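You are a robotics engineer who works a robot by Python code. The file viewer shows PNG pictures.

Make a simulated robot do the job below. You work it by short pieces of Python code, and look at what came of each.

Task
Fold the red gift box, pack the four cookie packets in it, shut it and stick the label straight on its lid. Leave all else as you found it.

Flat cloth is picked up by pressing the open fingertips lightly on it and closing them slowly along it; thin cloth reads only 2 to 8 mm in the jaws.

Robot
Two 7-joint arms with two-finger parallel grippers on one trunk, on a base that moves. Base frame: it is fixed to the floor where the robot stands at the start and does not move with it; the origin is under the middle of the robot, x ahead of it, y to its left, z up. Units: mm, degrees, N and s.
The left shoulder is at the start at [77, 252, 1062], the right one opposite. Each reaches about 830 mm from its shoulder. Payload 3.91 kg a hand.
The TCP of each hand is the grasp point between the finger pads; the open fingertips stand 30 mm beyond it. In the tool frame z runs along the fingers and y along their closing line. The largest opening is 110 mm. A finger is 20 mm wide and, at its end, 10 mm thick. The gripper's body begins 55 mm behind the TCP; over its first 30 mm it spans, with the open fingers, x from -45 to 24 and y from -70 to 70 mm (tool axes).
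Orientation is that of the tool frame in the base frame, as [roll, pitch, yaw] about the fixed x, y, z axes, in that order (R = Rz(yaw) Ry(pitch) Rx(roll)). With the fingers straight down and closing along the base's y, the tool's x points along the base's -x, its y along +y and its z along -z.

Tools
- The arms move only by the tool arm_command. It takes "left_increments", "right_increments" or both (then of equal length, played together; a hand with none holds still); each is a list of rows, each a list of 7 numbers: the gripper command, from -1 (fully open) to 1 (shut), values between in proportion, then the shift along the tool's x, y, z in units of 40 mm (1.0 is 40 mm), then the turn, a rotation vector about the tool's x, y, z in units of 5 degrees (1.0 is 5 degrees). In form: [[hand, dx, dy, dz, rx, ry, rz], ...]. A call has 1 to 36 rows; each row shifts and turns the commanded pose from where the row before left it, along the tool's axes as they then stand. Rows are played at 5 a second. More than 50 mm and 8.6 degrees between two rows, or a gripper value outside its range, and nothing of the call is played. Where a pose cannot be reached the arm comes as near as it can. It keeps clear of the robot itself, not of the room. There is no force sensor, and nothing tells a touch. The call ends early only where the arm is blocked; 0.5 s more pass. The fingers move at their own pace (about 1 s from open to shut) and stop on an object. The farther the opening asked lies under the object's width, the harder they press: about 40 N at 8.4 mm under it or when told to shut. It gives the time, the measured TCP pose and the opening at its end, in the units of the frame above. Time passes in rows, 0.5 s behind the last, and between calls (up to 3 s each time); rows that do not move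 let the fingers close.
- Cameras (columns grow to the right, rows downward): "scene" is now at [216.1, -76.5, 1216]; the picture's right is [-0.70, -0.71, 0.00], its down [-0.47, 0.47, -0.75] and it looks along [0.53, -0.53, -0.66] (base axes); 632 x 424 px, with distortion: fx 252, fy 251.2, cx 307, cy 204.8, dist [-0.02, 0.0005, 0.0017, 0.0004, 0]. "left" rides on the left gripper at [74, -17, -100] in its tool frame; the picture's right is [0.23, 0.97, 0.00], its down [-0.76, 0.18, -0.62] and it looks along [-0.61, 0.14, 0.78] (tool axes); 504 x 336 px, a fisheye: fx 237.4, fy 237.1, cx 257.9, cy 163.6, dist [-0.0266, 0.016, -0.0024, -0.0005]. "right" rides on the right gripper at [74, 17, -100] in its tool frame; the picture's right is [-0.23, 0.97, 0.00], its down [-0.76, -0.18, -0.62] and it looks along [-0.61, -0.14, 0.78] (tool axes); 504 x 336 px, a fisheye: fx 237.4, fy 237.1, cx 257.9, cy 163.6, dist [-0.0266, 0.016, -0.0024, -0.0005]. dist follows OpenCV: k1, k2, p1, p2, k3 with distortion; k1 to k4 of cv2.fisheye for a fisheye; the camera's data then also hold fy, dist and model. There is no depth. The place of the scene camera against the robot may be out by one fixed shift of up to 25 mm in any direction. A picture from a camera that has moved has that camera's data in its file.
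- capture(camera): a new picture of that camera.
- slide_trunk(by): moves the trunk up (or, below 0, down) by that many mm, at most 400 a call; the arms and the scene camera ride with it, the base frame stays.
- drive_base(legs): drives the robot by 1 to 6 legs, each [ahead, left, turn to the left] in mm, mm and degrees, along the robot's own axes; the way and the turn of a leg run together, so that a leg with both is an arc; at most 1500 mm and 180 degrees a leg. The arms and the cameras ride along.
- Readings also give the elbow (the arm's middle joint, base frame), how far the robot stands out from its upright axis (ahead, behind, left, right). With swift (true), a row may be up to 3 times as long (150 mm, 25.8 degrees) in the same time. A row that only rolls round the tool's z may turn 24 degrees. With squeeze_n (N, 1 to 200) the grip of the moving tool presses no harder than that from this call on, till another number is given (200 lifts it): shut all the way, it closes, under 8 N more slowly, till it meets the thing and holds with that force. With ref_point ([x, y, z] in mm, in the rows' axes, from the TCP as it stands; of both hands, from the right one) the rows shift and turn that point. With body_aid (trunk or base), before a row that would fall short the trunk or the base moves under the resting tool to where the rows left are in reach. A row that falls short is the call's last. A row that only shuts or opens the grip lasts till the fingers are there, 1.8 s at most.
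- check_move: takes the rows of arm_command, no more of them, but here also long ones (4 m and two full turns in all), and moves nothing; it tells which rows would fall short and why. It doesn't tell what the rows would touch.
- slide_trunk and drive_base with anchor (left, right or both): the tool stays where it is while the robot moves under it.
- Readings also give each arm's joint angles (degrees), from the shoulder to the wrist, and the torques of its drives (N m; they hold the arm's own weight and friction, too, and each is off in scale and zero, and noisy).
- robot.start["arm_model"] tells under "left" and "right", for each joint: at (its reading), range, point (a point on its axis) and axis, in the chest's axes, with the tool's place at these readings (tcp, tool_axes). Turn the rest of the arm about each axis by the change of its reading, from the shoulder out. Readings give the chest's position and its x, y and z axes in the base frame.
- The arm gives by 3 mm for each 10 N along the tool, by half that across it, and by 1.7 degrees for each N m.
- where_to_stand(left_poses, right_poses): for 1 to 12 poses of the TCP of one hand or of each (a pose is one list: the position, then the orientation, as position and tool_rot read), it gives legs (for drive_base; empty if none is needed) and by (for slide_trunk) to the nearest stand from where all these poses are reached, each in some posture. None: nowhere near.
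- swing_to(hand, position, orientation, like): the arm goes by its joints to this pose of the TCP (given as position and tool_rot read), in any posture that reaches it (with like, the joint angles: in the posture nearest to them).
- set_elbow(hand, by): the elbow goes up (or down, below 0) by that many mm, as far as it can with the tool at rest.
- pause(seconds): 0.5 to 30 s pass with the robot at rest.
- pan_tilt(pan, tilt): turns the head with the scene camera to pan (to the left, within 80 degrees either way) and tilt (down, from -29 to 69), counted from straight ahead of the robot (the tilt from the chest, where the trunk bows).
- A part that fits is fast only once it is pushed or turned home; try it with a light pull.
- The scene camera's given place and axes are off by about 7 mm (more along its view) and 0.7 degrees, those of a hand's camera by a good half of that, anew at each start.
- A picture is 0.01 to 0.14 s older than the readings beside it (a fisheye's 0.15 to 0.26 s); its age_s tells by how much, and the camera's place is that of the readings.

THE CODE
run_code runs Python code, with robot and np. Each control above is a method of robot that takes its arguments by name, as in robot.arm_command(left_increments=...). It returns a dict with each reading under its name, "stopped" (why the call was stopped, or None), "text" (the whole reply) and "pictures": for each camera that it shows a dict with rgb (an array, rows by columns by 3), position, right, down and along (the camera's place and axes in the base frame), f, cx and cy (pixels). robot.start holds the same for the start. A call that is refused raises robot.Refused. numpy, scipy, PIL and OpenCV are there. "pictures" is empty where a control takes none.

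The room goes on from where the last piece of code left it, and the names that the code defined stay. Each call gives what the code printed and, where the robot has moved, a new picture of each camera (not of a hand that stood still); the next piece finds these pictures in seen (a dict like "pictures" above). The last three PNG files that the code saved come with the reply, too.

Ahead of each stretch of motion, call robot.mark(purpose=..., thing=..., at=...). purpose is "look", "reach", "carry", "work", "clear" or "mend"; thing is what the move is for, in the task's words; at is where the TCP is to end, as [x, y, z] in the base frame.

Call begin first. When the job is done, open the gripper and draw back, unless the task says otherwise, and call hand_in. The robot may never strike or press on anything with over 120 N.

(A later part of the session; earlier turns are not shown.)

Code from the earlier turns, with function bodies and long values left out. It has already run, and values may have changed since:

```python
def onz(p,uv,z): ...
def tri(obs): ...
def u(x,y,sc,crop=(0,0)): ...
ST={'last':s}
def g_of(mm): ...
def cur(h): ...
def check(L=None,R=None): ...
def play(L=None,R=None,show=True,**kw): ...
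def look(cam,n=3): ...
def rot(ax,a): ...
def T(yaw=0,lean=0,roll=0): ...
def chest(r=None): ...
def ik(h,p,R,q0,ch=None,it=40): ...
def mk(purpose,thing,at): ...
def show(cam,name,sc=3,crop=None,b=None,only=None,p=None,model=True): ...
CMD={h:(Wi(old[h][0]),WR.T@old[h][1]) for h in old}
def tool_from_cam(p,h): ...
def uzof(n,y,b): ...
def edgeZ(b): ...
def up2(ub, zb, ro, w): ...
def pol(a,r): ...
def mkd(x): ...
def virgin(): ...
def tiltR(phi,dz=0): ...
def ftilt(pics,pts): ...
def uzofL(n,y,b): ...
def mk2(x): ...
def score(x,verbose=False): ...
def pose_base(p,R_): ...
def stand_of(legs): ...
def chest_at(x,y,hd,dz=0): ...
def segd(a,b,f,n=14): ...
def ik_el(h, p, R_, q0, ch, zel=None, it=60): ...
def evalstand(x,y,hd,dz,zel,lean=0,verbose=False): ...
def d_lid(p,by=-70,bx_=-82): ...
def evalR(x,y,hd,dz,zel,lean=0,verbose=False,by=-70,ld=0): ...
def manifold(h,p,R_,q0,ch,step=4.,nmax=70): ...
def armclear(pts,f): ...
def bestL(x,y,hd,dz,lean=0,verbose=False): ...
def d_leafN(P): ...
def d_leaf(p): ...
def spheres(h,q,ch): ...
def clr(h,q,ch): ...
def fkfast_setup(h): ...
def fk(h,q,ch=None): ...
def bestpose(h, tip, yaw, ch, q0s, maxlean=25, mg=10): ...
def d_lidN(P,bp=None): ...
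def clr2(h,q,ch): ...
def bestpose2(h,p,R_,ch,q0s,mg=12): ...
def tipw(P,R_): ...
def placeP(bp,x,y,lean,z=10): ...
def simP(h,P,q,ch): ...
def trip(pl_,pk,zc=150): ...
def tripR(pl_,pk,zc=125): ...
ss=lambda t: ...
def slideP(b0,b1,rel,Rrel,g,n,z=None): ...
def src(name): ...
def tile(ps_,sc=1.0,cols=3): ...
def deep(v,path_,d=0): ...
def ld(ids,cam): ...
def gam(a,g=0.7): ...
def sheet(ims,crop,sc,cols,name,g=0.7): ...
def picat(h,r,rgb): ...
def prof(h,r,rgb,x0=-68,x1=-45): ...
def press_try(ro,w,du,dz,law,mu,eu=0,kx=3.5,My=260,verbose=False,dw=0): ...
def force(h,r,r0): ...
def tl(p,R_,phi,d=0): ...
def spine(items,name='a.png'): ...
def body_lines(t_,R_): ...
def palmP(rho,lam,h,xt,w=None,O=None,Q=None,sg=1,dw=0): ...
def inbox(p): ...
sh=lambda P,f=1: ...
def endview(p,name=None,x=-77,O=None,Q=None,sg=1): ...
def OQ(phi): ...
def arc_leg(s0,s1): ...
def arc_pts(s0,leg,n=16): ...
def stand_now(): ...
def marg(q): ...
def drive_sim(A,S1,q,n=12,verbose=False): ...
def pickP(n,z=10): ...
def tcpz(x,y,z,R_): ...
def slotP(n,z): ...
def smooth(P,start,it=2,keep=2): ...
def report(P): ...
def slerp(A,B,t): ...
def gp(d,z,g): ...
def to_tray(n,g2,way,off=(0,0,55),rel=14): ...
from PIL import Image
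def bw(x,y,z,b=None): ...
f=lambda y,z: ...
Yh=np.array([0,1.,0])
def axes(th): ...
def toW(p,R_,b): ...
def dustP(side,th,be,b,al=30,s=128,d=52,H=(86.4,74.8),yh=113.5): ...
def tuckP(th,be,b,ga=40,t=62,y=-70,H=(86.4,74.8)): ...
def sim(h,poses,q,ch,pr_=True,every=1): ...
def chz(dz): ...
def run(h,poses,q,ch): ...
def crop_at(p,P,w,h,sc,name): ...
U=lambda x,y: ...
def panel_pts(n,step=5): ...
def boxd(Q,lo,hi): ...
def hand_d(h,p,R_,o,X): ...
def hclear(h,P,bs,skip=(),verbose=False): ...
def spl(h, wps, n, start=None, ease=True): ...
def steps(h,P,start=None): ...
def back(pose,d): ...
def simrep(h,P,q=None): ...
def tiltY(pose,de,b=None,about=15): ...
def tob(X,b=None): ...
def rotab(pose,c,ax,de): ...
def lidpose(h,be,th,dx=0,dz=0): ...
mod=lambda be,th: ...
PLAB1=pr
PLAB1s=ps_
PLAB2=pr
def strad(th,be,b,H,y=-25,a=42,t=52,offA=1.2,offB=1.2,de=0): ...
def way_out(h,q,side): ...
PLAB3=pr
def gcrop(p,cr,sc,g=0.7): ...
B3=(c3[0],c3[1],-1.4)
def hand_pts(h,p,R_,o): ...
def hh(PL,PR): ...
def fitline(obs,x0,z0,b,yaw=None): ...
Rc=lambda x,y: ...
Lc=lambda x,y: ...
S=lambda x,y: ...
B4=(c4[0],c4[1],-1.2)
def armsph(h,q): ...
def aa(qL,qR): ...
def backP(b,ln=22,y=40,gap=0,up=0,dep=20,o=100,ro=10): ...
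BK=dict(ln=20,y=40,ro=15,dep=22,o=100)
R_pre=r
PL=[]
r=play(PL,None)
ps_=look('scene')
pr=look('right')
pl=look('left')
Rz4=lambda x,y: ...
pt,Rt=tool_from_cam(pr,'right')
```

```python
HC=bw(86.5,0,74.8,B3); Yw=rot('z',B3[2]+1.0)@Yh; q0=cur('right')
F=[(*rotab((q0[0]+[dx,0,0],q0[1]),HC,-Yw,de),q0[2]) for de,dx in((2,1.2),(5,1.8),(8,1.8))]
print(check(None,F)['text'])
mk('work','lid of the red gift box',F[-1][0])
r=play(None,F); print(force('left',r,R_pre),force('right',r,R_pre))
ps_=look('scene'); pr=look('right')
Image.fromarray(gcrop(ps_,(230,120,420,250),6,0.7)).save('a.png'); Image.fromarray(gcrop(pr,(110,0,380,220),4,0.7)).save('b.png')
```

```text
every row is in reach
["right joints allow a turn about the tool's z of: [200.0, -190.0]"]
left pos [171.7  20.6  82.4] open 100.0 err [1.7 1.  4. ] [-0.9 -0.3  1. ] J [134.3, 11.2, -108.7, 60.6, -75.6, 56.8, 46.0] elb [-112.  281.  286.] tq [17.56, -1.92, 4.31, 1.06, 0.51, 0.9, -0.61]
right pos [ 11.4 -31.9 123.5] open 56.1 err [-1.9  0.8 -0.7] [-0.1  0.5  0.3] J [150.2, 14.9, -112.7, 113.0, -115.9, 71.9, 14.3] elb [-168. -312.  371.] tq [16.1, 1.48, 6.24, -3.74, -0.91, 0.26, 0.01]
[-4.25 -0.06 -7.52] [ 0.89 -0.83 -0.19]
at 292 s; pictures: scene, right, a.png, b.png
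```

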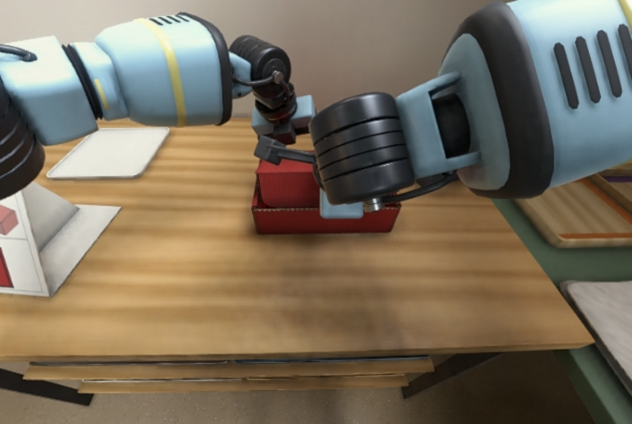

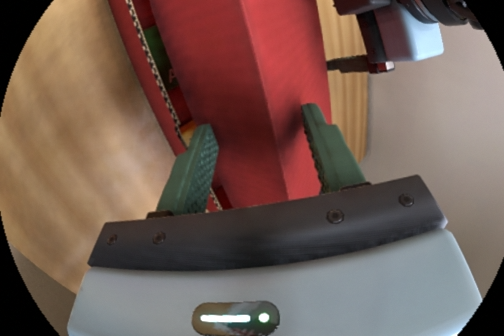

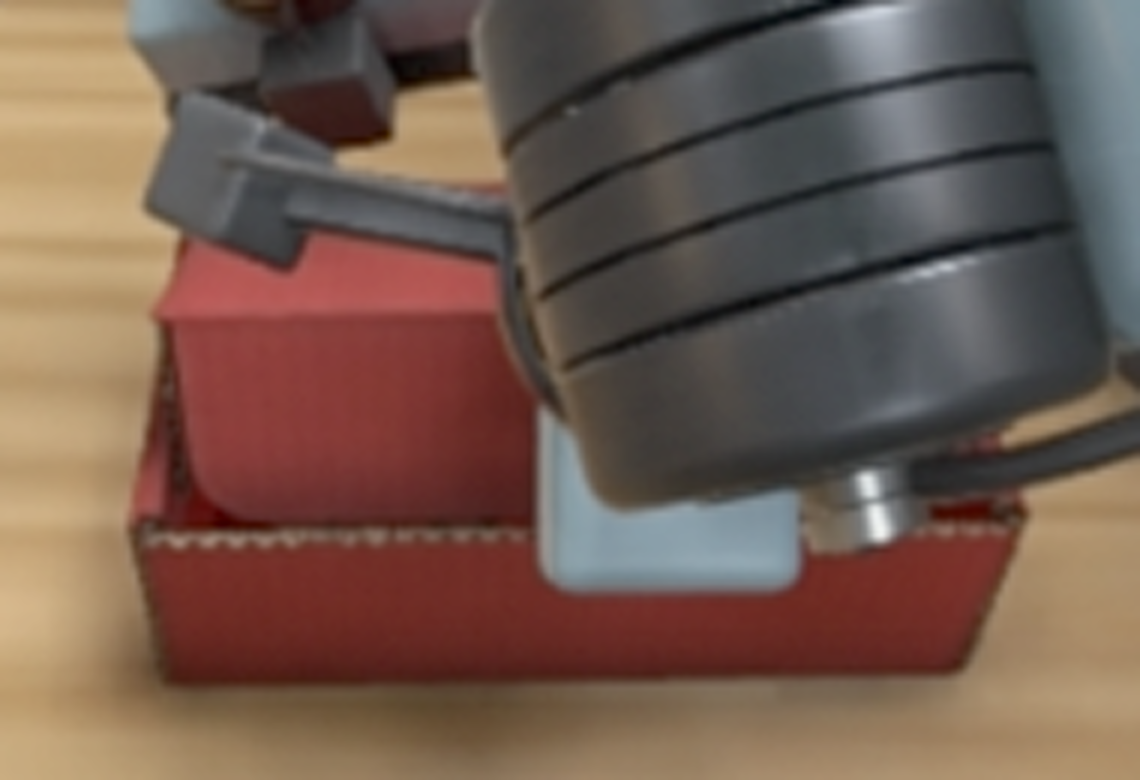

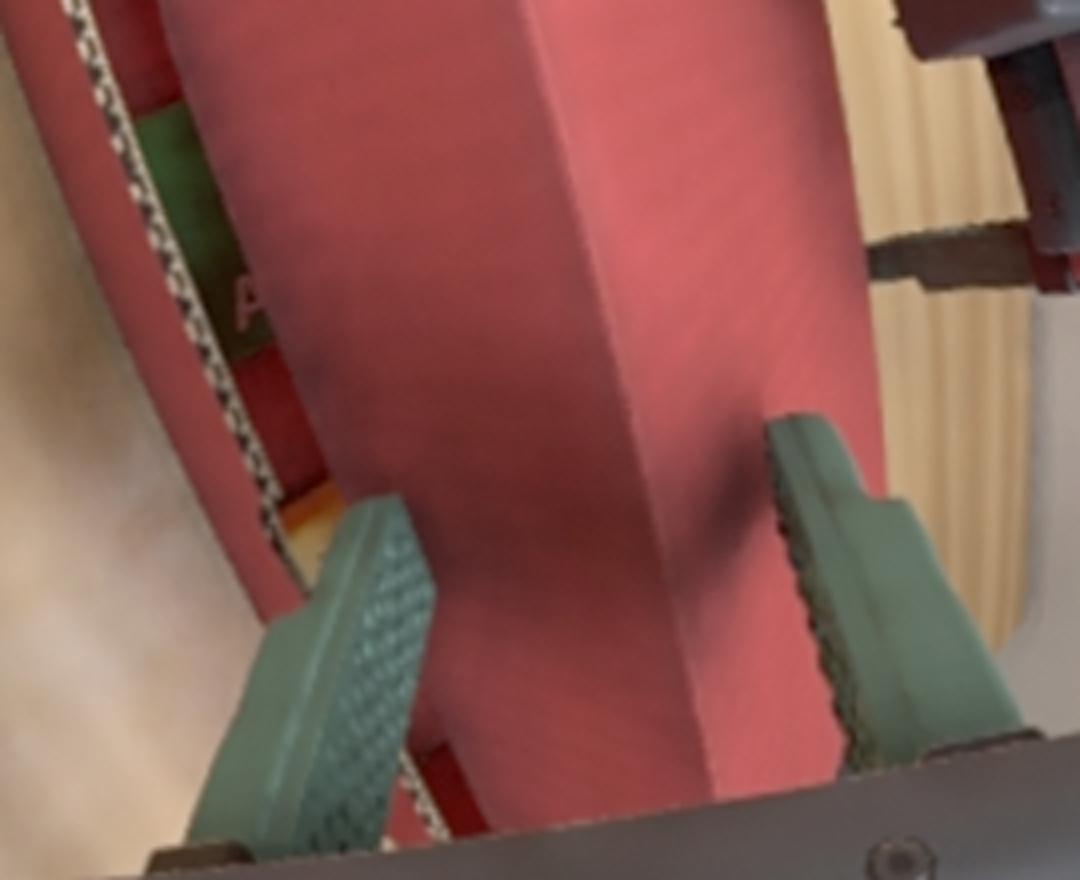

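```python
Bq=(B3[0],B3[1],B3[2])
def abP(A,B_,y=-8,b=Bq):
    A=np.array([A[0],y,A[1]],float); B_=np.array([B_[0],y,B_[1]],float); o=np.linalg.norm(A-B_); yv=(A-B_)/o; R_=np.stack([Yh,yv,np.cross(Yh,yv)],1)
    return (*toW((A+B_)/2-R_[:,2]*30,R_,b),g_of(o))
p,R_,g=cur('right'); o=(1-g)*55; print([np.round(tob(p+R_@[0,s*o/2,30],B3),1) for s in(-1,1)],o)
def Aat(th,a=33,off=1.6): sh,nh=axes(th); q=np.array([87.3,0,74.6])+(155-a)*sh-nh*off; return np.array([q[0],q[2]])
print(Aat(21.6))
def Bat(A,o,tilt): return A-o*np.array([np.cos(np.radians(tilt)),np.sin(np.radians(tilt))])
F=[abP(Aat(19.3),(-65,85)),abP(Aat(17),(-65.3,86)),abP(Aat(14.5),(-66.5,87.5))]
for th,o,ti in((13,45,24),(11.5,49,16.5),(10,52.5,9),(8,52.5,2),(5.5,52.5,-4),(3,52.5,-7)): F.append(abP(Aat(th,off=1.2),Bat(Aat(th,off=1.2),o,ti)))
print([round((1-q[2])*55,1) for q in F],steps('right',F),check(None,F)['text'])
o=simrep('right',F); qL=np.array(ST['last']['left_joint angles']); print([aa(qL,k[0]) for k in o])
```

```text
[array([-62.7,  -8. ,  82.9]), array([-22.2,  -8.1, 122.6])] 56.64480375783902
[-25.54 121.  ]
[49.1, 44.6, 40.9, 45.0, 49.0, 52.5, 52.5, 52.5, 52.5] [4.3 7.5] every row is in reach
right 9 steps [4.3 7.5] err 0.0 marg 20 leaf 315 minJ6 71 end [ 139.    9. -103.   72.  -65.   89.  -31.]
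[(41, 5, 13), (35, 5, 13), (27, 5, 13), (25, 5, 13), (20, 5, 13), (17, 5, 13), (5, 8, 13), (-6, 8, 13), (-9, 8, 13)]
at 292 s; pictures: scene
```

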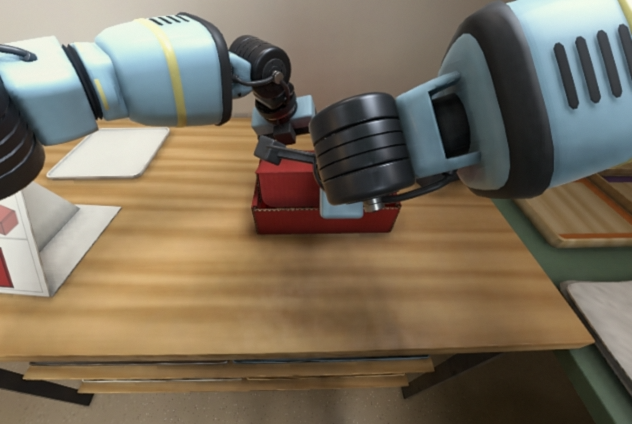

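```python
Image.fromarray(gcrop(PLAB1,(320,0,504,240),4,0.8)).save('a.png'); Image.fromarray(gcrop(PLAB3,(290,0,504,200),4,0.8)).save('b.png'); Image.fromarray(gcrop(PLAB1s,(380,110,632,300),4,0.6)).save('c.png')
for p in(PLAB1,PLAB2,PLAB3,PLAB1s): print(np.round(p['position']))
```

```text
[ 119. -172.  339.]
[  11. -147.  313.]
[ -71. -148.  220.]
[-289.   14.  374.]
at 292 s; pictures: a.png, b.png, c.png
```

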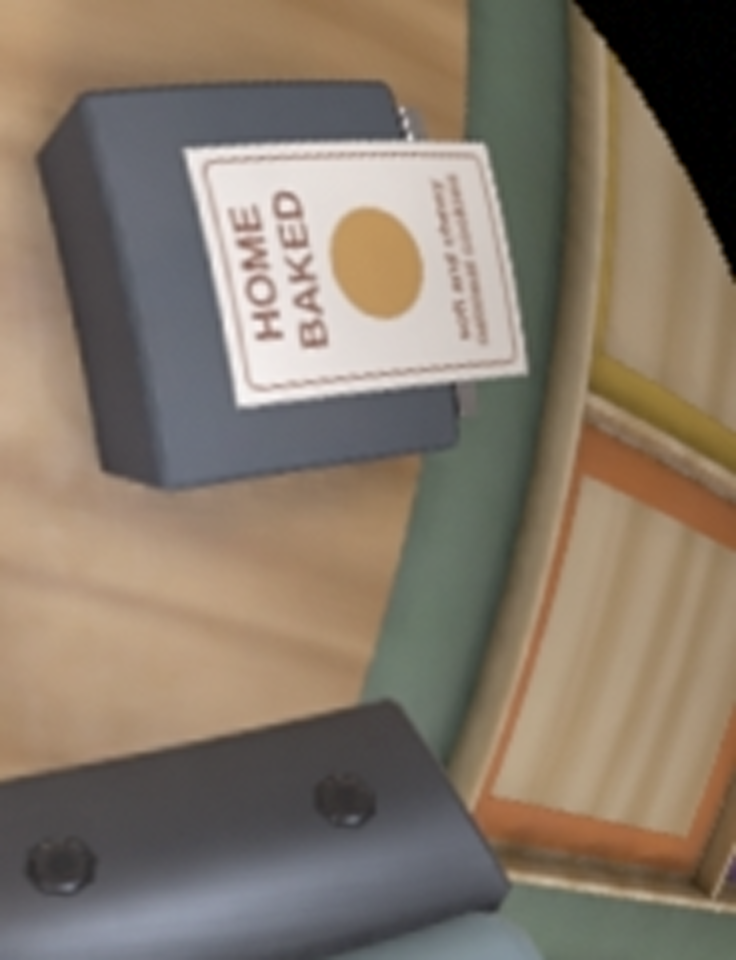

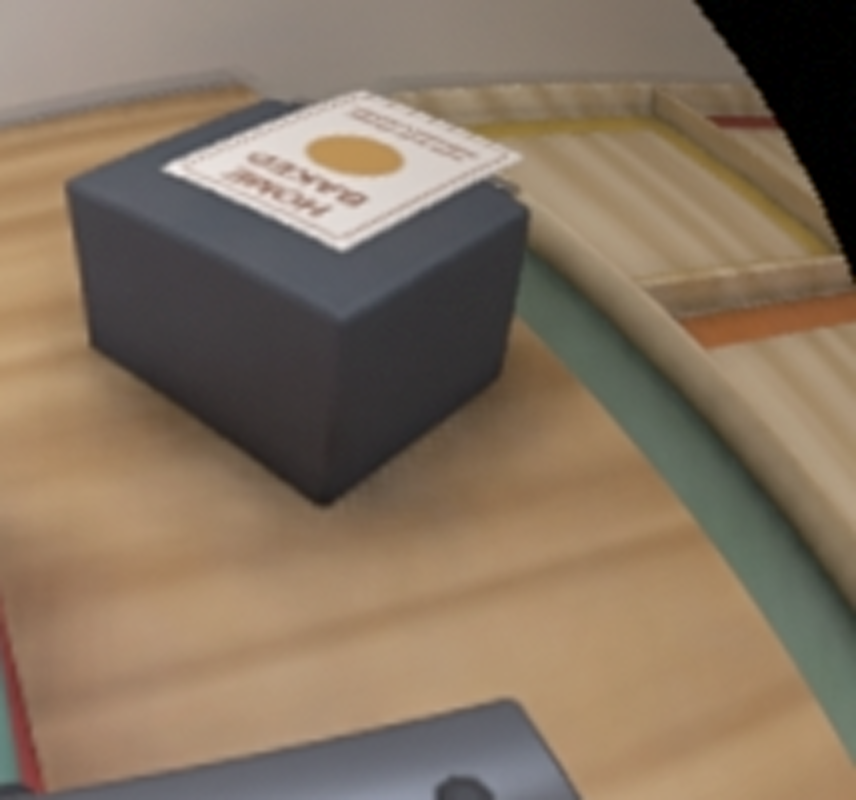

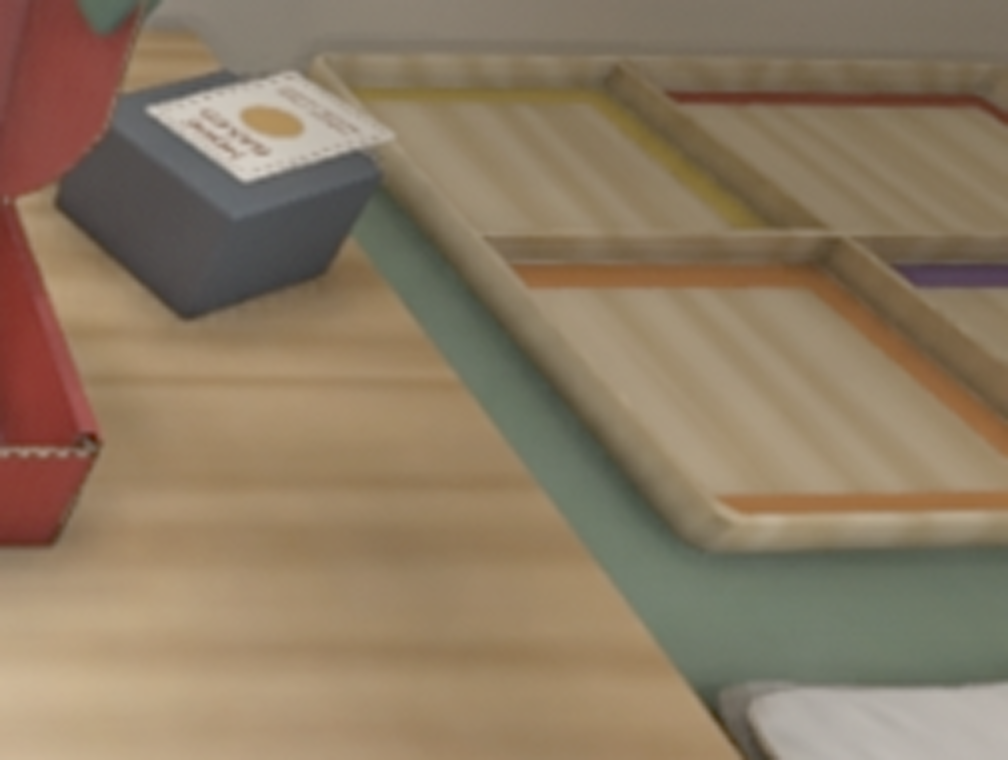

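```python
A1=lambda x,y:(PLAB1,u(x,y,4,(320,0))); A3=lambda x,y:(PLAB3,u(x,y,4,(290,0))); As_=lambda x,y:(PLAB1s,u(x,y,4,(380,110)))
for nm,o in [('divider',[A1(590,398),A3(635,283),As_(487,238)]),('orange corner',[A1(582,475),A3(708,348),As_(527,287)]),
  ('lab TR',[A1(184,148),A3(161,168),As_(145,107)]),('lab TL',[A1(238,409),A3(343,251),As_(247,182)]),('lab BL',[A1(528,374),A3(525,157),As_(398,138)]),('lab BR',[A1(486,142),A3(362,89),As_(296,71)]),
  ('blk near top',[A1(163,490),A3(340,322),As_(233,219)]),('blk right top',[A1(458,445),A3(530,210),As_(383,171)]),('plate',[A1(479,415),A3(520,188)])]:
    X,e=tri(o); print(nm,np.round(X,1),e)
```

```text
divider [ 208.7 -494.    -8. ] [array([ 0.3, -0.1]), array([1.9, 2.6]), array([-1.3, -1.9])]
orange corner [ 174.5 -512.7  -22.2] [array([1. , 0.9]), array([-1.1,  2.1]), array([ 0.4, -1.2])]
lab TR [ 213.7 -248.2   79. ] [array([-0.4,  0.2]), array([1.4, 0.7]), array([-0.5, -0.8])]
lab TL [ 142.4 -277.8   77.7] [array([0.5, 0.5]), array([1.3, 1.6]), array([-0.9, -1.1])]
lab BL [ 184.  -381.3   79. ] [array([-0. ,  0.1]), array([1. , 1.9]), array([-0.3, -1.4])]
lab BR [ 253.7 -352.7   80.9] [array([-0.1,  0.3]), array([1.3, 1.2]), array([-0.6, -1.1])]
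blk near top [ 114.3 -260.7   74.5] [array([0.6, 0.4]), array([1. , 1.6]), array([-0.8, -0.9])]
blk right top [ 153.5 -358.3   76.6] [array([0.1, 0.1]), array([0.7, 1.4]), array([-0.3, -0.9])]
plate [ 164.6 -361.    81. ] [array([-0.2, -0.1]), array([ 0.2, -0.1])]
at 292 s; pictures: none, as the robot has not moved
```

```python
def HZ(yaw,pitch=0,roll=0):   # level pinch: fingers along yaw, camera on the left, closing vertical
    return rot('z',yaw)@rot('y',pitch)@rot('x',roll)@np.array([[0,0,1.],[1,0,0],[0,1,0]])
def chturn(de):
    c,R_=chest(); s=np.r_[stand_now()[:2],0]; return s+rot('z',de)@(c-s),rot('z',de)@R_
LU=np.array([-0.375,0.927,0]); LR=np.array([0.927,0.375,0]); LBL=np.array([185,-382,75.])
def pickL(rho,u_=12,r_=19): R_=HZ(112+rho); return LBL+u_*LU+r_*LR-30*R_[:,2],R_
def placeL(b,rho,u_=12,r_=19,tilt=9,up=0):
    R_=HZ(rho); tip=np.array([-57+u_,18.5-r_,76.5]); q=rotab((tip-30*R_[:,2],R_),np.array([55,0,76.5]),Yh,tilt); return toW(q[0]+[0,0,up],q[1],b)
qR=np.array(ST['last']['right_joint angles'])
for de,rho in((12,-47),(18,-45)):
    ch=chturn(de)
    for b in[(60,-30,60),(60,-30,80),(85,-27,70)]:
        print(de,rho,b)
        st=toW(np.array([-100,-8,110.]),T(-90,0,0)@rot('x',-25),b); pk=pickL(rho)
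        o=run('right',[st,(np.array([60,-260,170.]),HZ(45,35)),(back(pk,45)[0]+[0,0,25],HZ(112+rho,8)),back(pk,30),pk],qR,ch); print('  pick',np.round(o[0]),o[1:],np.round(fk('right',o[0],ch)[2][3]))
        o=run('right',[(pk[0]+[0,0,60],pk[1]),placeL(b,rho,up=50),placeL(b,rho)],o[0],ch); print('  place',np.round(o[0]),o[1:],np.round(fk('right',o[0],ch)[2][[3,5]]).tolist())
```

```text
12 -47 (60, -30, 60)
  pick [  86.   48.  -20.   29.  -46.   88. -171.] (array([15, 13,  1,  1,  1]), np.float64(50.8), 111, 38, 31, 999) [-170. -427.  111.]
  place [ 128.   45. -122.  139.  -12.  -91. -165.] (array([1, 1, 3]), np.float64(5.0), 75, 11, 55, 999) [[-123.0, -395.0, 236.0], [-175.0, -116.0, 116.0]]
12 -47 (60, -30, 80)
  pick [  86.   48.  -20.   29.  -46.   88. -171.] (array([17, 15,  1,  1,  1]), np.float64(50.7), 111, 38, 31, 999) [-169. -427.  111.]
  place [  42.   34.  -16.  135. -163.   46.  -73.] (array([1, 2, 1]), np.float64(5.0), -46, 2, 43, 999) [[-304.0, -389.0, -46.0], [-131.0, -191.0, 116.0]]
12 -47 (85, -27, 70)
  pick [  86.   48.  -20.   29.  -46.   88. -171.] (array([17, 15,  1,  1,  1]), np.float64(50.7), 111, 38, 31, 999) [-169. -427.  111.]
  place [ 130.   53. -123.  134.  -17.  -68. -165.] (array([1, 1, 4]), np.float64(4.9), 73, 12, 72, 999) [[-151.0, -435.0, 239.0], [-131.0, -152.0, 116.0]]
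18 -45 (60, -30, 60)
  pick [  78.   58.  -24.   34.  -33.   87. -171.] (array([11,  9,  1,  1,  1]), np.float64(72.0), 114, 45, 31, 999) [-165. -437.  114.]
  place [ -47.  127.   50.  143.  -15.  -92. -163.] (array([1, 1, 1]), np.float64(46.3), 106, 9, 36, 999) [[-108.0, -395.0, 248.0], [-166.0, -123.0, 114.0]]
18 -45 (60, -30, 80)
  pick [  78.   58.  -24.   34.  -33.   87. -171.] (array([14, 10,  1,  1,  1]), np.float64(72.0), 114, 45, 31, 999) [-165. -437.  114.]
  place [ -26.  116.   27.  139.  -32.  -56. -152.] (array([1, 2, 3]), np.float64(8.7), 105, 6, 24, 999) [[-164.0, -453.0, 286.0], [-127.0, -197.0, 116.0]]
18 -45 (85, -27, 70)
  pick [  78.   58.  -24.   34.  -33.   87. -171.] (array([14, 10,  1,  1,  1]), np.float64(72.0), 114, 45, 31, 999) [-165. -437.  114.]
  place [ -30.  126.   31.  138.  -21.  -72. -151.] (array([1, 3, 4]), np.float64(8.7), 105, 8, 25, 999) [[-126.0, -407.0, 300.0], [-128.0, -159.0, 116.0]]
at 292 s; pictures: none, as the robot has not moved
```

```python
def HZ(yaw,pitch=0,roll=0):   # level pinch: fingers along yaw, camera on the right, closing vertical
    return rot('z',yaw)@rot('y',pitch)@rot('x',roll)@np.array([[0,0,1.],[-1,0,0],[0,-1,0]])
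for de,rho in((14,-47),(20,-45)):
    ch=chturn(de)
    for b in[(85,-27,75),(85,-27,90),(110,0,80),(110,20,95)]:
        print(de,rho,b)
        st=toW(np.array([-100,-8,110.]),T(-90,0,0)@rot('x',-25),b); pk=pickL(rho)
        o=run('right',[st,(np.array([60,-260,170.]),HZ(50,40)),(back(pk,45)[0]+[0,0,25],HZ(112+rho,8)),back(pk,30),pk],qR,ch); print('  pick',np.round(o[0]),o[1:],np.round(fk('right',o[0],ch)[2][3]))
        o=run('right',[(pk[0]+[0,0,60],pk[1]),placeL(b,rho,up=50),placeL(b,rho)],o[0],ch); print('  place',np.round(o[0]),o[1:],np.round(fk('right',o[0],ch)[2][[3,5]]).tolist())
```

```text
14 -47 (85, -27, 75)
  pick [ 117.   58. -129.   34.   39.   85.  -25.] (array([17,  1,  1, 19, 18]), np.float64(343.3), 179, 32, 172, 999) [-156. -444.  187.]
  place [ 139.   57. -134.  134.  158.   62. -159.] (array([16,  1,  4]), np.float64(26.6), 209, 9, 80, 999) [[-153.0, -440.0, 264.0], [-120.0, -171.0, 116.0]]
14 -47 (85, -27, 90)
  pick [ 113.   59. -117.   34.   30.   84.  -23.] (array([17,  1,  1, 26, 30]), np.float64(341.1), 173, 31, 172, 999) [-161. -448.  180.]
  place [ 52.  55. -27. 126.  26. -27. -63.] (array([29, 15, 16]), np.float64(0.0), 42, 1, 48, 999) [[-255.0, -458.0, 42.0], [-75.0, -219.0, 116.0]]
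14 -47 (110, 0, 80)
  pick [ 115.   58. -124.   34.   35.   85.  -24.] (array([18,  1,  1, 23, 23]), np.float64(342.8), 177, 31, 172, 999) [-158. -446.  185.]
  place [ 138.   53. -131.  126.  156.   53. -156.] (array([21,  1,  5]), np.float64(13.7), 198, 3, 71, 999) [[-141.0, -425.0, 265.0], [-81.0, -161.0, 116.0]]
14 -47 (110, 20, 95)
  pick [ 110.   60. -109.   34.   25.   83.  -21.] (array([19,  1,  1, 26, 32]), np.float64(340.8), 169, 31, 172, 999) [-164. -450.  174.]
  place [ 75.  56. -53. 117.  18. -20. -48.] (array([35, 25, 26]), np.float64(0.0), 87, 2, 23, 999) [[-197.0, -445.0, 87.0], [-33.0, -185.0, 116.0]]
20 -45 (85, -27, 75)
  pick [ 169.  146. -132.  102.  -75.   34. -171.] (array([14,  1,  1,  1,  1]), np.float64(784.3), 18, 34, 23, 999) [-473. -451.   18.]
  place [ 120.   74. -112.  143. -163.   62. -171.] (array([1, 1, 1]), np.float64(781.3), 18, 16, 25, 999) [[-172.0, -469.0, 209.0], [-138.0, -174.0, 125.0]]
20 -45 (85, -27, 90)
  pick [ 169.  146. -132.  102.  -75.   34. -171.] (array([15,  1,  1,  1,  1]), np.float64(784.4), 18, 34, 27, 999) [-473. -451.   18.]
  place [  87.   81.  -74.  134. -163.   29. -171.] (array([1, 1, 1]), np.float64(781.3), 16, 1, 28, 999) [[-211.0, -493.0, 184.0], [-90.0, -215.0, 124.0]]
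20 -45 (110, 0, 80)
  pick [ 169.  146. -132.  102.  -75.   34. -171.] (array([16,  1,  1,  1,  1]), np.float64(784.3), 18, 34, 24, 999) [-473. -451.   18.]
  place [ 108.   71.  -96.  136. -163.   52. -171.] (array([1, 1, 1]), np.float64(781.3), 18, 12, 30, 999) [[-159.0, -456.0, 188.0], [-104.0, -159.0, 126.0]]
20 -45 (110, 20, 95)
  pick [ 169.  146. -132.  102.  -75.   34. -171.] (array([17,  1,  1,  1,  1]), np.float64(784.4), 18, 34, 28, 999) [-473. -451.   18.]
  place [  87.   70.  -70.  124. -163.   22. -171.] (array([1, 1, 1]), np.float64(781.3), 16, 0, 57, 999) [[-172.0, -460.0, 154.0], [-38.0, -184.0, 120.0]]
at 292 s; pictures: none, as the robot has not moved
```

```python
def A2(th,off=1.2): return Aat(th,a=31,off=off)
F=[abP(A2(19.3,1.8),(-64,84.5)),abP(A2(17,1.8),(-64.5,86)),abP(A2(14.8,1.8),(-68,88.5))]
F[2]=abP(A2(14.8,1.8),Bat(A2(14.8,1.8),47.5,26))
for th,o,ti in((13.5,54,20),(12,61,17),(8.5,61,19),(5,61,21.5),(2,61,24),(0,61,25.5),(-1.2,61,26)): F.append(abP(A2(th),Bat(A2(th),o,ti)))
F.append(F[-1])
print([round((1-q[2])*55,1) for q in F],steps('right',F)); print([np.round(tob(q[0]+q[1]@[0,-(1-q[2])*27.5,30],B3)[[0,2]]).tolist() for q in F])
o=simrep('right',F); print([aa(qL,k[0])[0] for k in o])
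q=cur('left'); PL=[q]*3+[(q[0]+[0.8,0,1.2],q[1],q[2]),(q[0]+[1.6,0,2.4],q[1],q[2])]
print(check(PL,F)['text'])
mk('work','lid of the red gift box',F[-1][0]); R_pre2=ST['last']
r=play(PL[:6],F[:6]); print(force('left',r,R_pre),force('right',r,R_pre))
ps_=look('scene'); pr=look('right'); pl=look('left')
Image.fromarray(gcrop(ps_,(230,120,420,250),6,0.7)).save('a.png'); Image.fromarray(gcrop(pr,(110,0,380,220),4,0.7)).save('b.png')
```

```text
[47.9, 43.0, 47.5, 54.0, 61.0, 61.0, 61.0, 61.0, 61.0, 61.0, 61.0] [ 9.4 12.2]
[[-64.0, 84.0], [-64.0, 86.0], [-75.0, 87.0], [-84.0, 86.0], [-92.0, 84.0], [-93.0, 74.0], [-93.0, 64.0], [-92.0, 55.0], [-92.0, 50.0], [-92.0, 46.0], [-92.0, 46.0]]
right 11 steps [ 9.4 12.2] err 0.0 marg 20 leaf 317 minJ6 69 end [ 147.   15. -112.  106.  -98.   69.    1.]
[46, 40, 27, 23, 23, 28, 34, 40, 45, 47, 47]
every row is in reach
Traceback (most recent call last):
  File "code277", line 11, in <module>
    r=play(PL[:6],F[:6]); print(force('left',r,R_pre),force('right',r,R_pre))
  File "code6", line 19, in play
    r=robot.arm_command(**k); upd(r); LOG.append(r)
Refused: row 3 steps farther than a row can; nothing moved
at 292 s; pictures: scene
```

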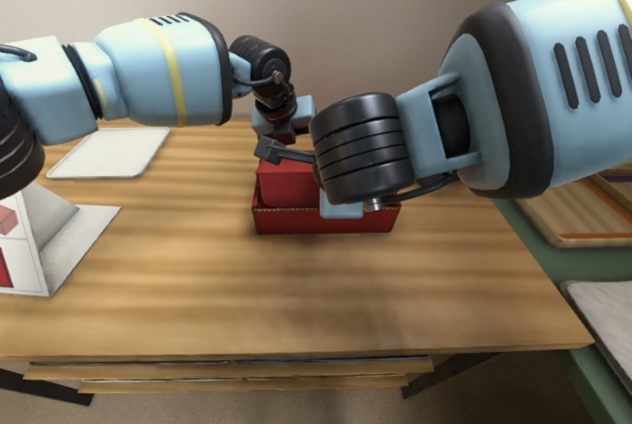

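```python
F=[abP(A2(19.3,1.8),(-64,84.5)),abP(A2(17,1.8),(-64.5,86))]; o2=(1-F[1][2])*55
for th,o,ti in((15.2,o2,31.5),(14,48,24.5),(12.8,54,19),(11.3,59,17.5),(8,59,19.5),(4.5,59,22),(1.8,59,24),(0,59,25.5),(-1.2,59,26)): F.append(abP(A2(th),Bat(A2(th),o,ti)))
F.append(F[-1])
print(steps('right',F),[np.round(tob(q[0]+q[1]@[0,-(1-q[2])*27.5,30],B3)[[0,2]]).tolist() for q in F])
q=cur('left'); PL=[q]*3+[(q[0]+[0.8,0,1.2],q[1],q[2]),(q[0]+[1.6,0,2.4],q[1],q[2])]
r=play(PL,F[:7]); print(force('left',r,R_pre),force('right',r,R_pre))
ps_=look('scene'); pr=look('right'); pl=look('left')
Image.fromarray(gcrop(ps_,(230,120,420,250),6,0.7)).save('a.png'); Image.fromarray(gcrop(pr,(110,0,380,220),4,0.7)).save('b.png')
```

```text
[9.3 7. ] [[-64.0, 84.0], [-64.0, 86.0], [-69.0, 86.0], [-76.0, 86.0], [-84.0, 86.0], [-90.0, 82.0], [-91.0, 73.0], [-91.0, 63.0], [-91.0, 56.0], [-90.0, 50.0], [-90.0, 47.0], [-90.0, 47.0]]
["left joints allow a turn about the tool's z of: [210.0, -130.0]", "right joints allow a turn about the tool's z of: [180.0, -160.0]"]
left pos [172.3  20.6  82.2] open 99.9 err [0.6 1.  1.4] [ 0.1 -0.1  0.1] J [134.5, 10.7, -108.5, 59.8, -75.2, 57.9, 44.6] elb [-113.  285.  286.] tq [22.76, 0.69, 6.17, -2.39, 0.01, -0.69, -0.2]
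right pos [  2.3 -31.7 113. ] open 59.3 err [-1.2  0.6  1.5] [ 0.  -0.   0.1] J [146.9, 15.4, -107.4, 100.1, -87.8, 73.1, -7.4] elb [-160. -315.  349.] tq [16.13, 0.45, 6.61, -2.83, -0.01, -0.16, -0.06]
[ 3.13 -0.44 -0.66] [-3.39  0.79 -0.19]
at 294 s; pictures: scene, right, a.png, b.png
```

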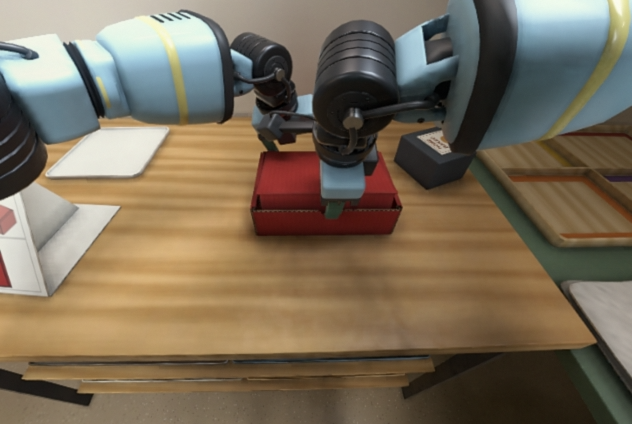

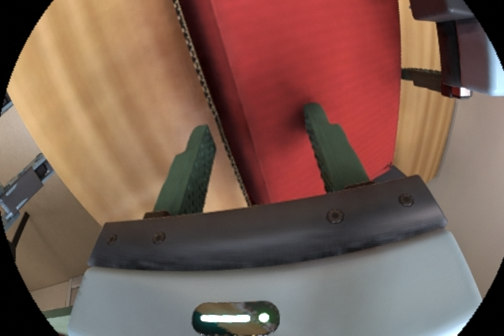

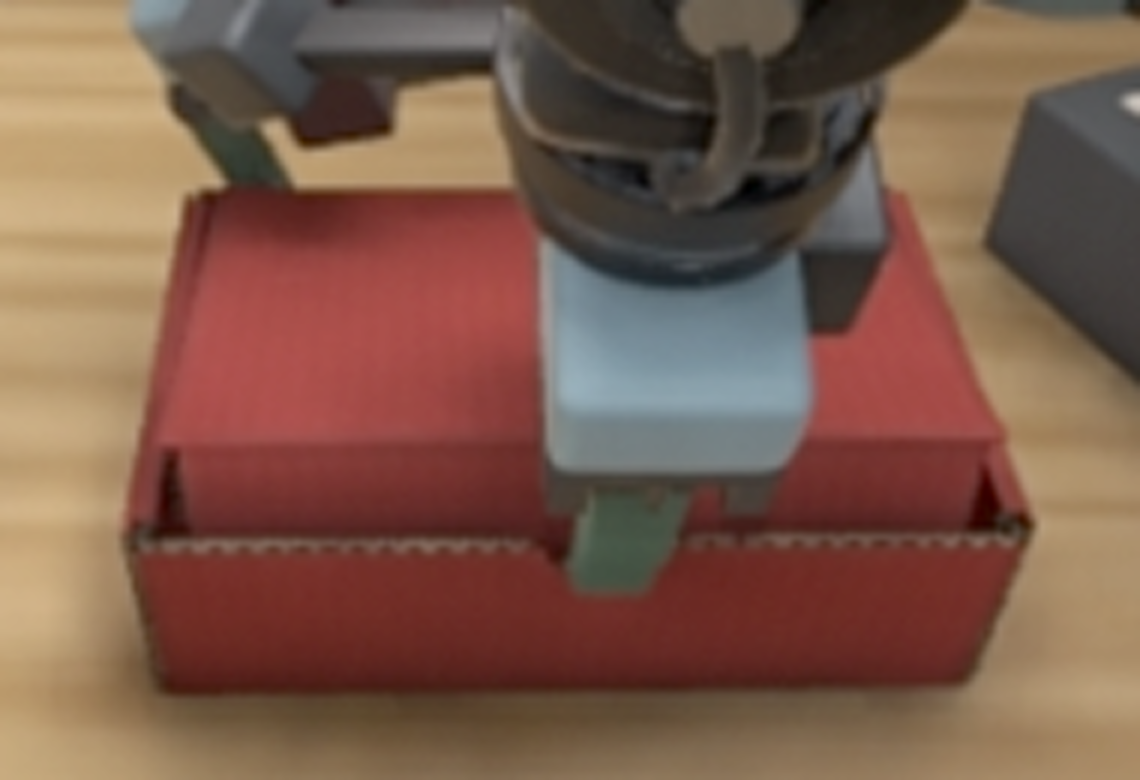

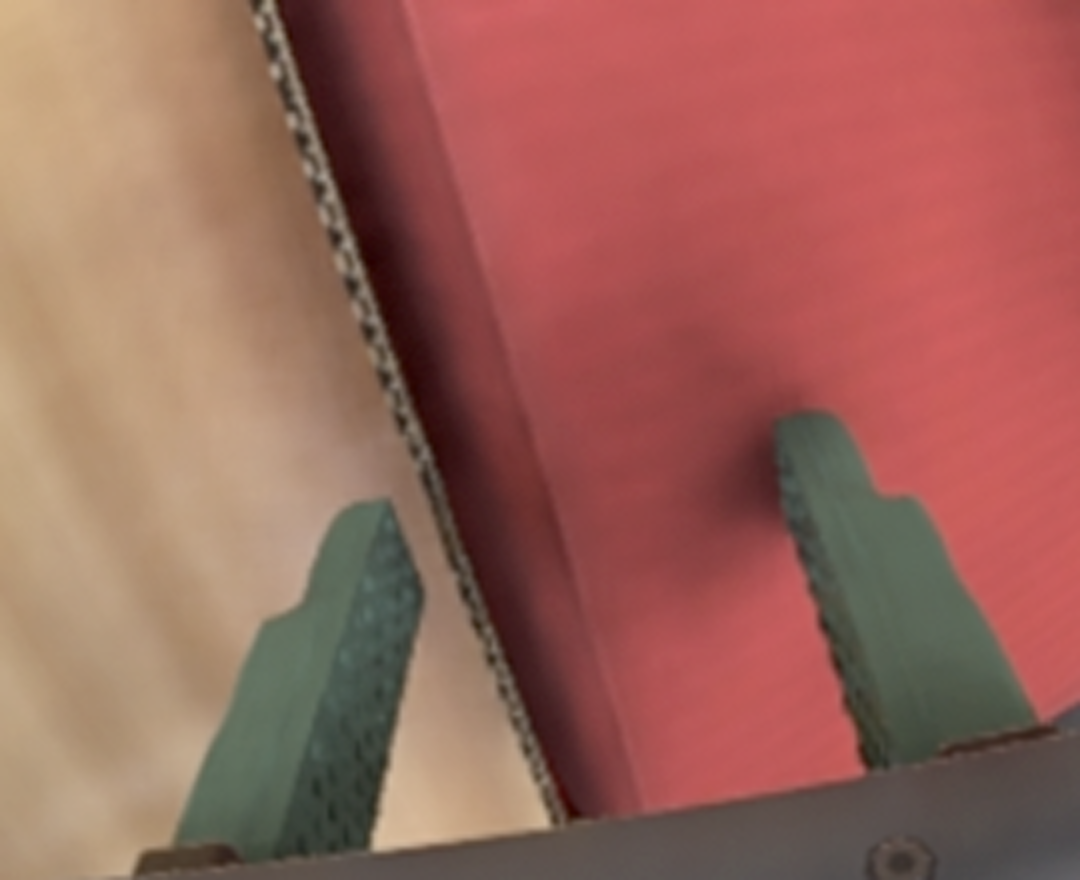

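```python
R_pre2=ST['last']
P=F[7:-1]+[abP(A2(-2),Bat(A2(-2),59,26))]*2
r=play(None,P); print(force('right',r,R_pre2))
ps_=look('scene'); pr=look('right'); pl=look('left')
pt,Rt=tool_from_cam(pr,'right'); print(pt-CMD['right'][0],[np.round(tob(pt+Rt@[0,s*29.5,30],B3),1) for s in(-1,1)])
Image.fromarray(gcrop(ps_,(230,120,420,250),6,0.7)).save('a.png'); Image.fromarray(gcrop(pr,(110,0,440,220),3,0.7)).save('b.png')
```

```text
["right joints allow a turn about the tool's z of: [170.0, -170.0]"]
left pos [172.3  20.6  81.9] open 99.9 err [0.6 1.  1.1] [ 0.1 -0.1  0.1] J [134.5, 10.7, -108.5, 59.8, -75.2, 57.9, 44.6] elb [-113.  285.  286.] tq [22.88, 0.08, 6.88, -2.27, -0.01, -0.59, -0.07]
right pos [ -0.4 -32.8  86.4] open 59.3 err [-0.8 -0.6  0.9] [-0.1 -0.4  0.2] J [146.2, 15.3, -110.8, 106.1, -98.6, 69.8, 1.7] elb [-157. -314.  344.] tq [15.46, 0.72, 6.09, -2.33, -0.19, -0.15, -0.01]
[ 1.02 -0.09 -1.56]
[-1.47 -1.57  1.35] [array([-90.8,  -9.8,  46.8]), array([-38. ,  -9.5,  73.2])]
at 296 s; pictures: scene, right, a.png, b.png
```

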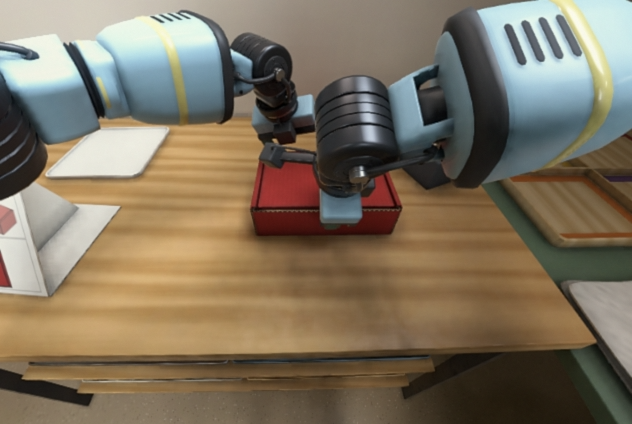

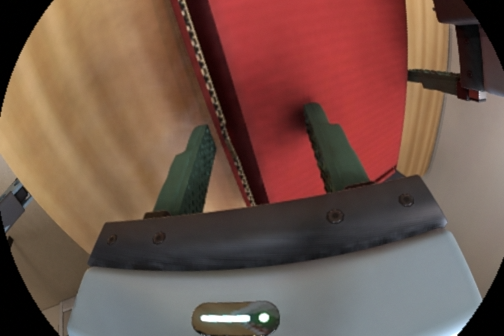

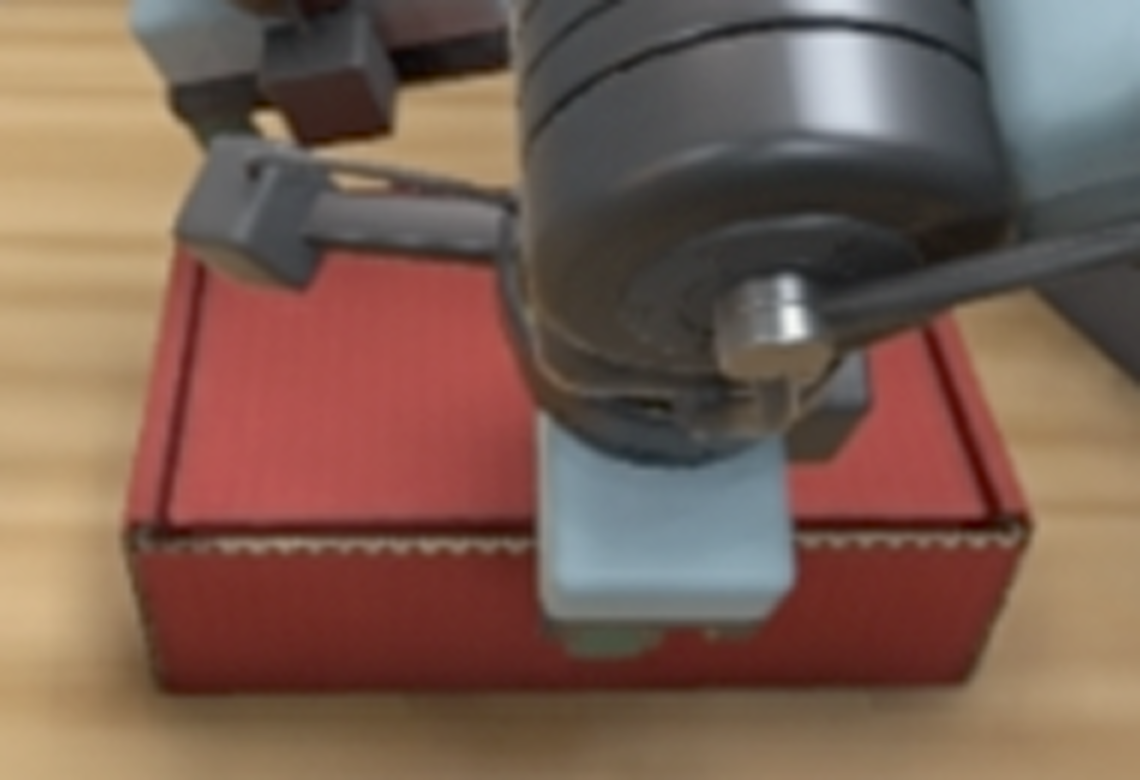

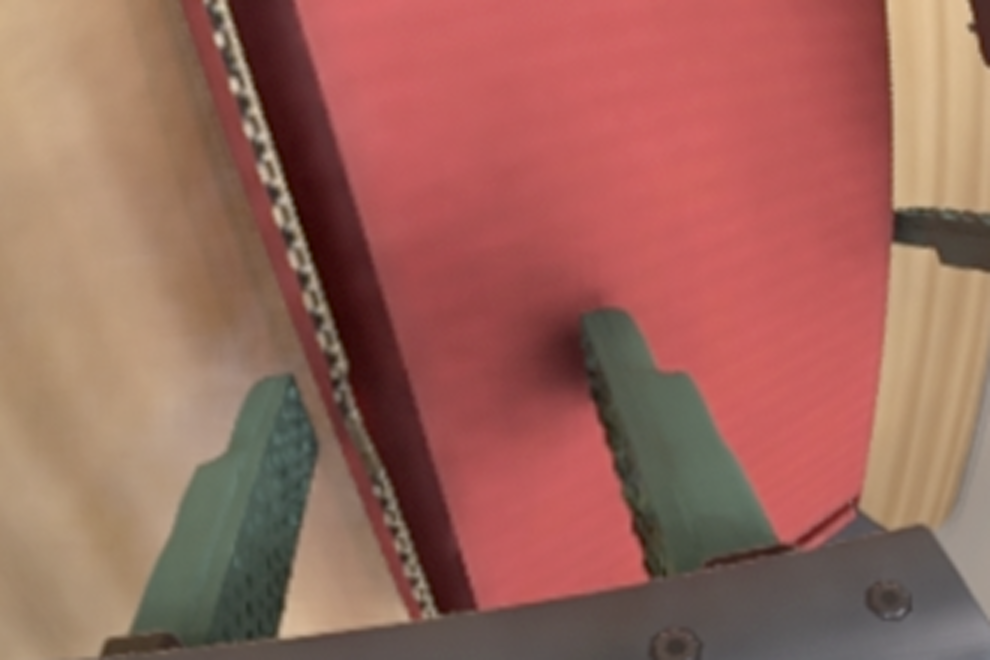

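```python
R3=lambda x,y:(pr,u(x,y,3,(110,0))); S6=lambda x,y:(ps_,u(x,y,6,(230,120)))
for o in [R3(213,5),R3(283,220),R3(335,370),R3(428,610),S6(150,546),S6(500,546),S6(1010,539)]: print('Ftop',np.round(tob(onz(*o,73.5),B3),1))
for o in [R3(182,5),R3(258,230),R3(410,615),S6(165,691),S6(570,688),S6(968,683)]: print('Fbot',np.round(tob(onz(*o,0),B3),1))
for o in [R3(296,5),R3(370,270),R3(473,605),S6(175,522),S6(985,518)]: print('lid front',np.round(tob(onz(*o,72),B3),1))
for o in [R3(886,10),R3(893,200),R3(865,490)]: print('hinge',np.round(tob(onz(*o,76),B3),1))
pt,Rt=tool_from_cam(pl,'left'); print([np.round(tob(pt+Rt@[-10,s*50,30],B3),1) for s in(-1,1)])
show('left','c.png',2,p=pl,model=False);
```

```text
Ftop [-89.5  77.6  73.5]
Ftop [-89.3  40.3  73.5]
Ftop [-89.1  11.5  73.5]
Ftop [-87.5 -53.5  73.5]
Ftop [-88.9 112.4  73.5]
Ftop [-88.3  18.1  73.5]
Ftop [ -84.7 -121.1   73.5]
Fbot [-83.8  87.9   0. ]
Fbot [-83.3  23.5   0. ]
Fbot [ -80.4 -129.7    0. ]
Fbot [-81.7 119.1   0. ]
Fbot [-79.8  -5.5   0. ]
Fbot [ -77.3 -129.6    0. ]
lid front [-76.9  73.8  72. ]
lid front [-77.3  25.9  72. ]
lid front [-76.3 -61.   72. ]
lid front [-78.5 107.2  72. ]
lid front [ -75.3 -116.9   72. ]
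hinge [78.3 59.  76. ]
hinge [79.9  1.8 76. ]
hinge [  83.4 -111.8   76. ]
[array([98.7, 90.5, 39.7]), array([88.1, -6. , 63.8])]
at 296 s; pictures: c.png
```

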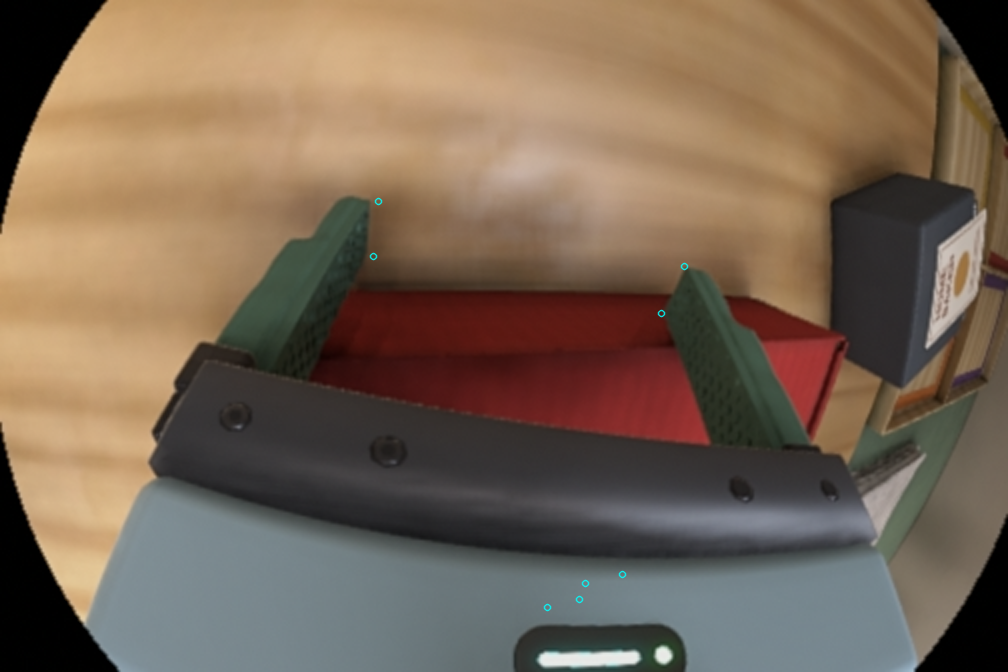

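```python
B5=(B3[0]-0.3,B3[1],-0.3)
def rel(q,b): Rz=rot('z',b[2]); return Rz.T@(q[0]-[b[0],b[1],0]),Rz.T@q[1]
TR=abP((-28.5,83),(-85.0,54),y=-8,b=(0,0,0)); print((1-TR[2])*55)
BK2=dict(ln=20,y=40,ro=15,dep=27,o=100); TL=backP((0,0,0),gap=0.5,**BK2)
print(np.round(rel(cur('left'),B5)[0]-TL[0],1),np.round(rel(cur('right'),B5)[0]-TR[0],1))
def turnP(b1,n):
    bs=[tuple(np.array(B5)+(np.array(b1)-B5)*(0.35*ss(i/n)+0.65*i/n)) for i in range(0,n+1)]
    return [(*toW(TL[0],TL[1],b),TL[2]) for b in bs],[(*toW(TR[0],TR[1],b),TR[2]) for b in bs]
qL=np.array(ST['last']['left_joint angles']); qR=np.array(ST['last']['right_joint angles'])
for b1 in[(95,0,95),(105,15,105),(90,20,115)]:
    PL,PR=turnP(b1,15); oL=simrep('left',PL); oR=simrep('right',PR); print(b1,[aa(a[0],b[0])[0] for a,b in zip(oL,oR)],check(PL,PR)['text'])
def family(h,pose,ch,n=40,seed=0):
    rs=np.random.RandomState(seed); out=[]
    for k in range(n):
        q0=np.array([rs.uniform(40,160),rs.uniform(10,90),rs.uniform(-140,0),rs.uniform(30,130),rs.uniform(-120,120),rs.uniform(10,100),rs.uniform(-120,120)])
        q,e,ea,pts=ik(h,*pose,q0,ch,it=60)
        if e+3*ea<1 and q[5]>0: out.append(np.r_[q,pts[3]])
    out=np.array(out); return out[np.argsort(out[:,9])] if len(out) else out
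np.set_printoptions(linewidth=200,suppress=True)
ch=chturn(14); f=family('right',pickL(-46),ch); print(np.round(f[::max(1,len(f)//6)]))
for b1 in[(95,0,95),(105,15,105),(90,20,115)]: f=family('right',placeL(b1,-46),ch); print(b1); print(np.round(f[::max(1,len(f)//6)]))
```

```text
63.50787352761861
[ 4.1 -1.6  0.1] [-5.7  1.5 -9.7]
left 16 steps [12.9  7.5] err 0.0 marg 7 leaf 102 minJ6 56 end [ 153.    7. -127.   89.  -76.   78.  165.]
right 16 steps [11.3  7.5] err 0.0 marg 23 leaf 321 minJ6 55 end [ 128.   18.  -94.   60.  -62.   76. -148.]
(95, 0, 95) [41, 51, 62, 62, 62, 62, 62, 62, 62, 62, 62, 62, 62, 62, 62, 62] every row is in reach
left 16 steps [14.2  8.2] err 1.5 marg 1 leaf 102 minJ6 56 end [ 153.    5. -129.   86.  -71.   79.  171.]
right 16 steps [11.7  8.2] err 0.0 marg 7 leaf 321 minJ6 55 end [ 126.    6.  -91.   38.  -60.   86. -165.]
(105, 15, 105) [41, 52, 62, 62, 62, 62, 62, 62, 62, 62, 62, 62, 62, 62, 62, 62] every row is in reach
left 16 steps [16.4  9. ] err 10.4 marg 1 leaf 102 minJ6 56 end [ 164.   -7. -145.   88.  -49.   68.  171.]
right 16 steps [11.9  9. ] err 22.2 marg 1 leaf 321 minJ6 55 end [ 125.   -1.  -86.   26.  -65.   94. -171.]
(90, 20, 115) [41, 53, 62, 62, 62, 62, 62, 62, 62, 62, 62, 62, 62, 62, 62, 46] right hand would fall short: row 16 (row 16: joint 7 at its end (1 is at the shoulder); short by 3.0 mm and 2.0 degrees; another posture of the arm reaches the last pose; with body_aid the robot looks for a place from which the rows are in reach)
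[[  84.   40.   23.   31.  -86.   99.    2. -148. -395.   92.]
 [  84.   53.  -27.   31.  -37.   87.   -4. -167. -433.  115.]
 [  89.   56.  -48.   31.  -20.   85.   -8. -169. -441.  130.]
 [  94.   58.  -64.   31.   -7.   84.  -12. -168. -445.  141.]
 [  98.   59.  -77.   31.    2.   84.  -14. -166. -446.  150.]
 [ 110.   59. -109.   31.   24.   85.  -20. -159. -444.  171.]]
(95, 0, 95)
[[  48.    6.    8.  120. -127.   65.   53. -277. -231.  -87.]
 [  50.   37.  -14.  120. -127.   38.   78. -254. -385.  -26.]
 [  54.   47.  -24.  120. -132.   29.   92. -240. -424.   14.]
 [ 119.   65. -107.  120.  144.   22. -158. -180. -470.  206.]
 [ 120.   65. -107.  120.  144.   22. -158. -180. -470.  208.]
 [ 133.   63. -123.  120.  136.   26. -145. -171. -461.  239.]
 [ 140.   60. -132.  120.  132.   30. -138. -165. -453.  260.]]
(105, 15, 105)
[[  54.    8.    8.  110. -116.   69.   44. -242. -235.  -70.]
 [  55.   31.  -11.  110. -106.   45.   55. -230. -354.  -30.]
 [  62.   46.  -28.  110. -100.   28.   61. -214. -415.   27.]
 [  66.   50.  -35.  110.  -98.   23.   63. -208. -429.   49.]
 [  75.   57.  -49.  110.  -96.   14.   67. -197. -448.   89.]
 [  77.   57.  -51.  110.  -96.   13.   67. -195. -449.   95.]
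 [  97.   62.  -77.  110. -110.    1.   89. -180. -460.  151.]
 [ 121.   62. -107.  110.   95.   11. -109. -165. -456.  210.]
 [ 129.   60. -118.  110.   96.   16. -107. -159. -450.  232.]
 [ 137.   57. -129.  110.   98.   21. -104. -152. -440.  257.]
 [ 139.   56. -132.  110.   98.   23. -104. -150. -437.  265.]]
(90, 20, 115)
[[  58.    8.    8.  104. -106.   75.   38. -224. -237.  -60.]
 [  75.   54.  -46.  104.  -62.   24.   31. -191. -437.   81.]
 [  82.   57.  -56.  104.  -50.   20.   23. -184. -446.  106.]
 [  98.   61.  -77.  104.  -18.   14.   -4. -173. -453.  151.]
 [ 104.   61.  -84.  104.   -4.   14.  -16. -169. -454.  166.]
 [ 115.   61. -100.  104.   25.   15.  -41. -162. -452.  196.]
 [ 145.  -21.  141.  104.  135.  108.  -57. -126.  -58.  325.]]
at 296 s; pictures: scene
```

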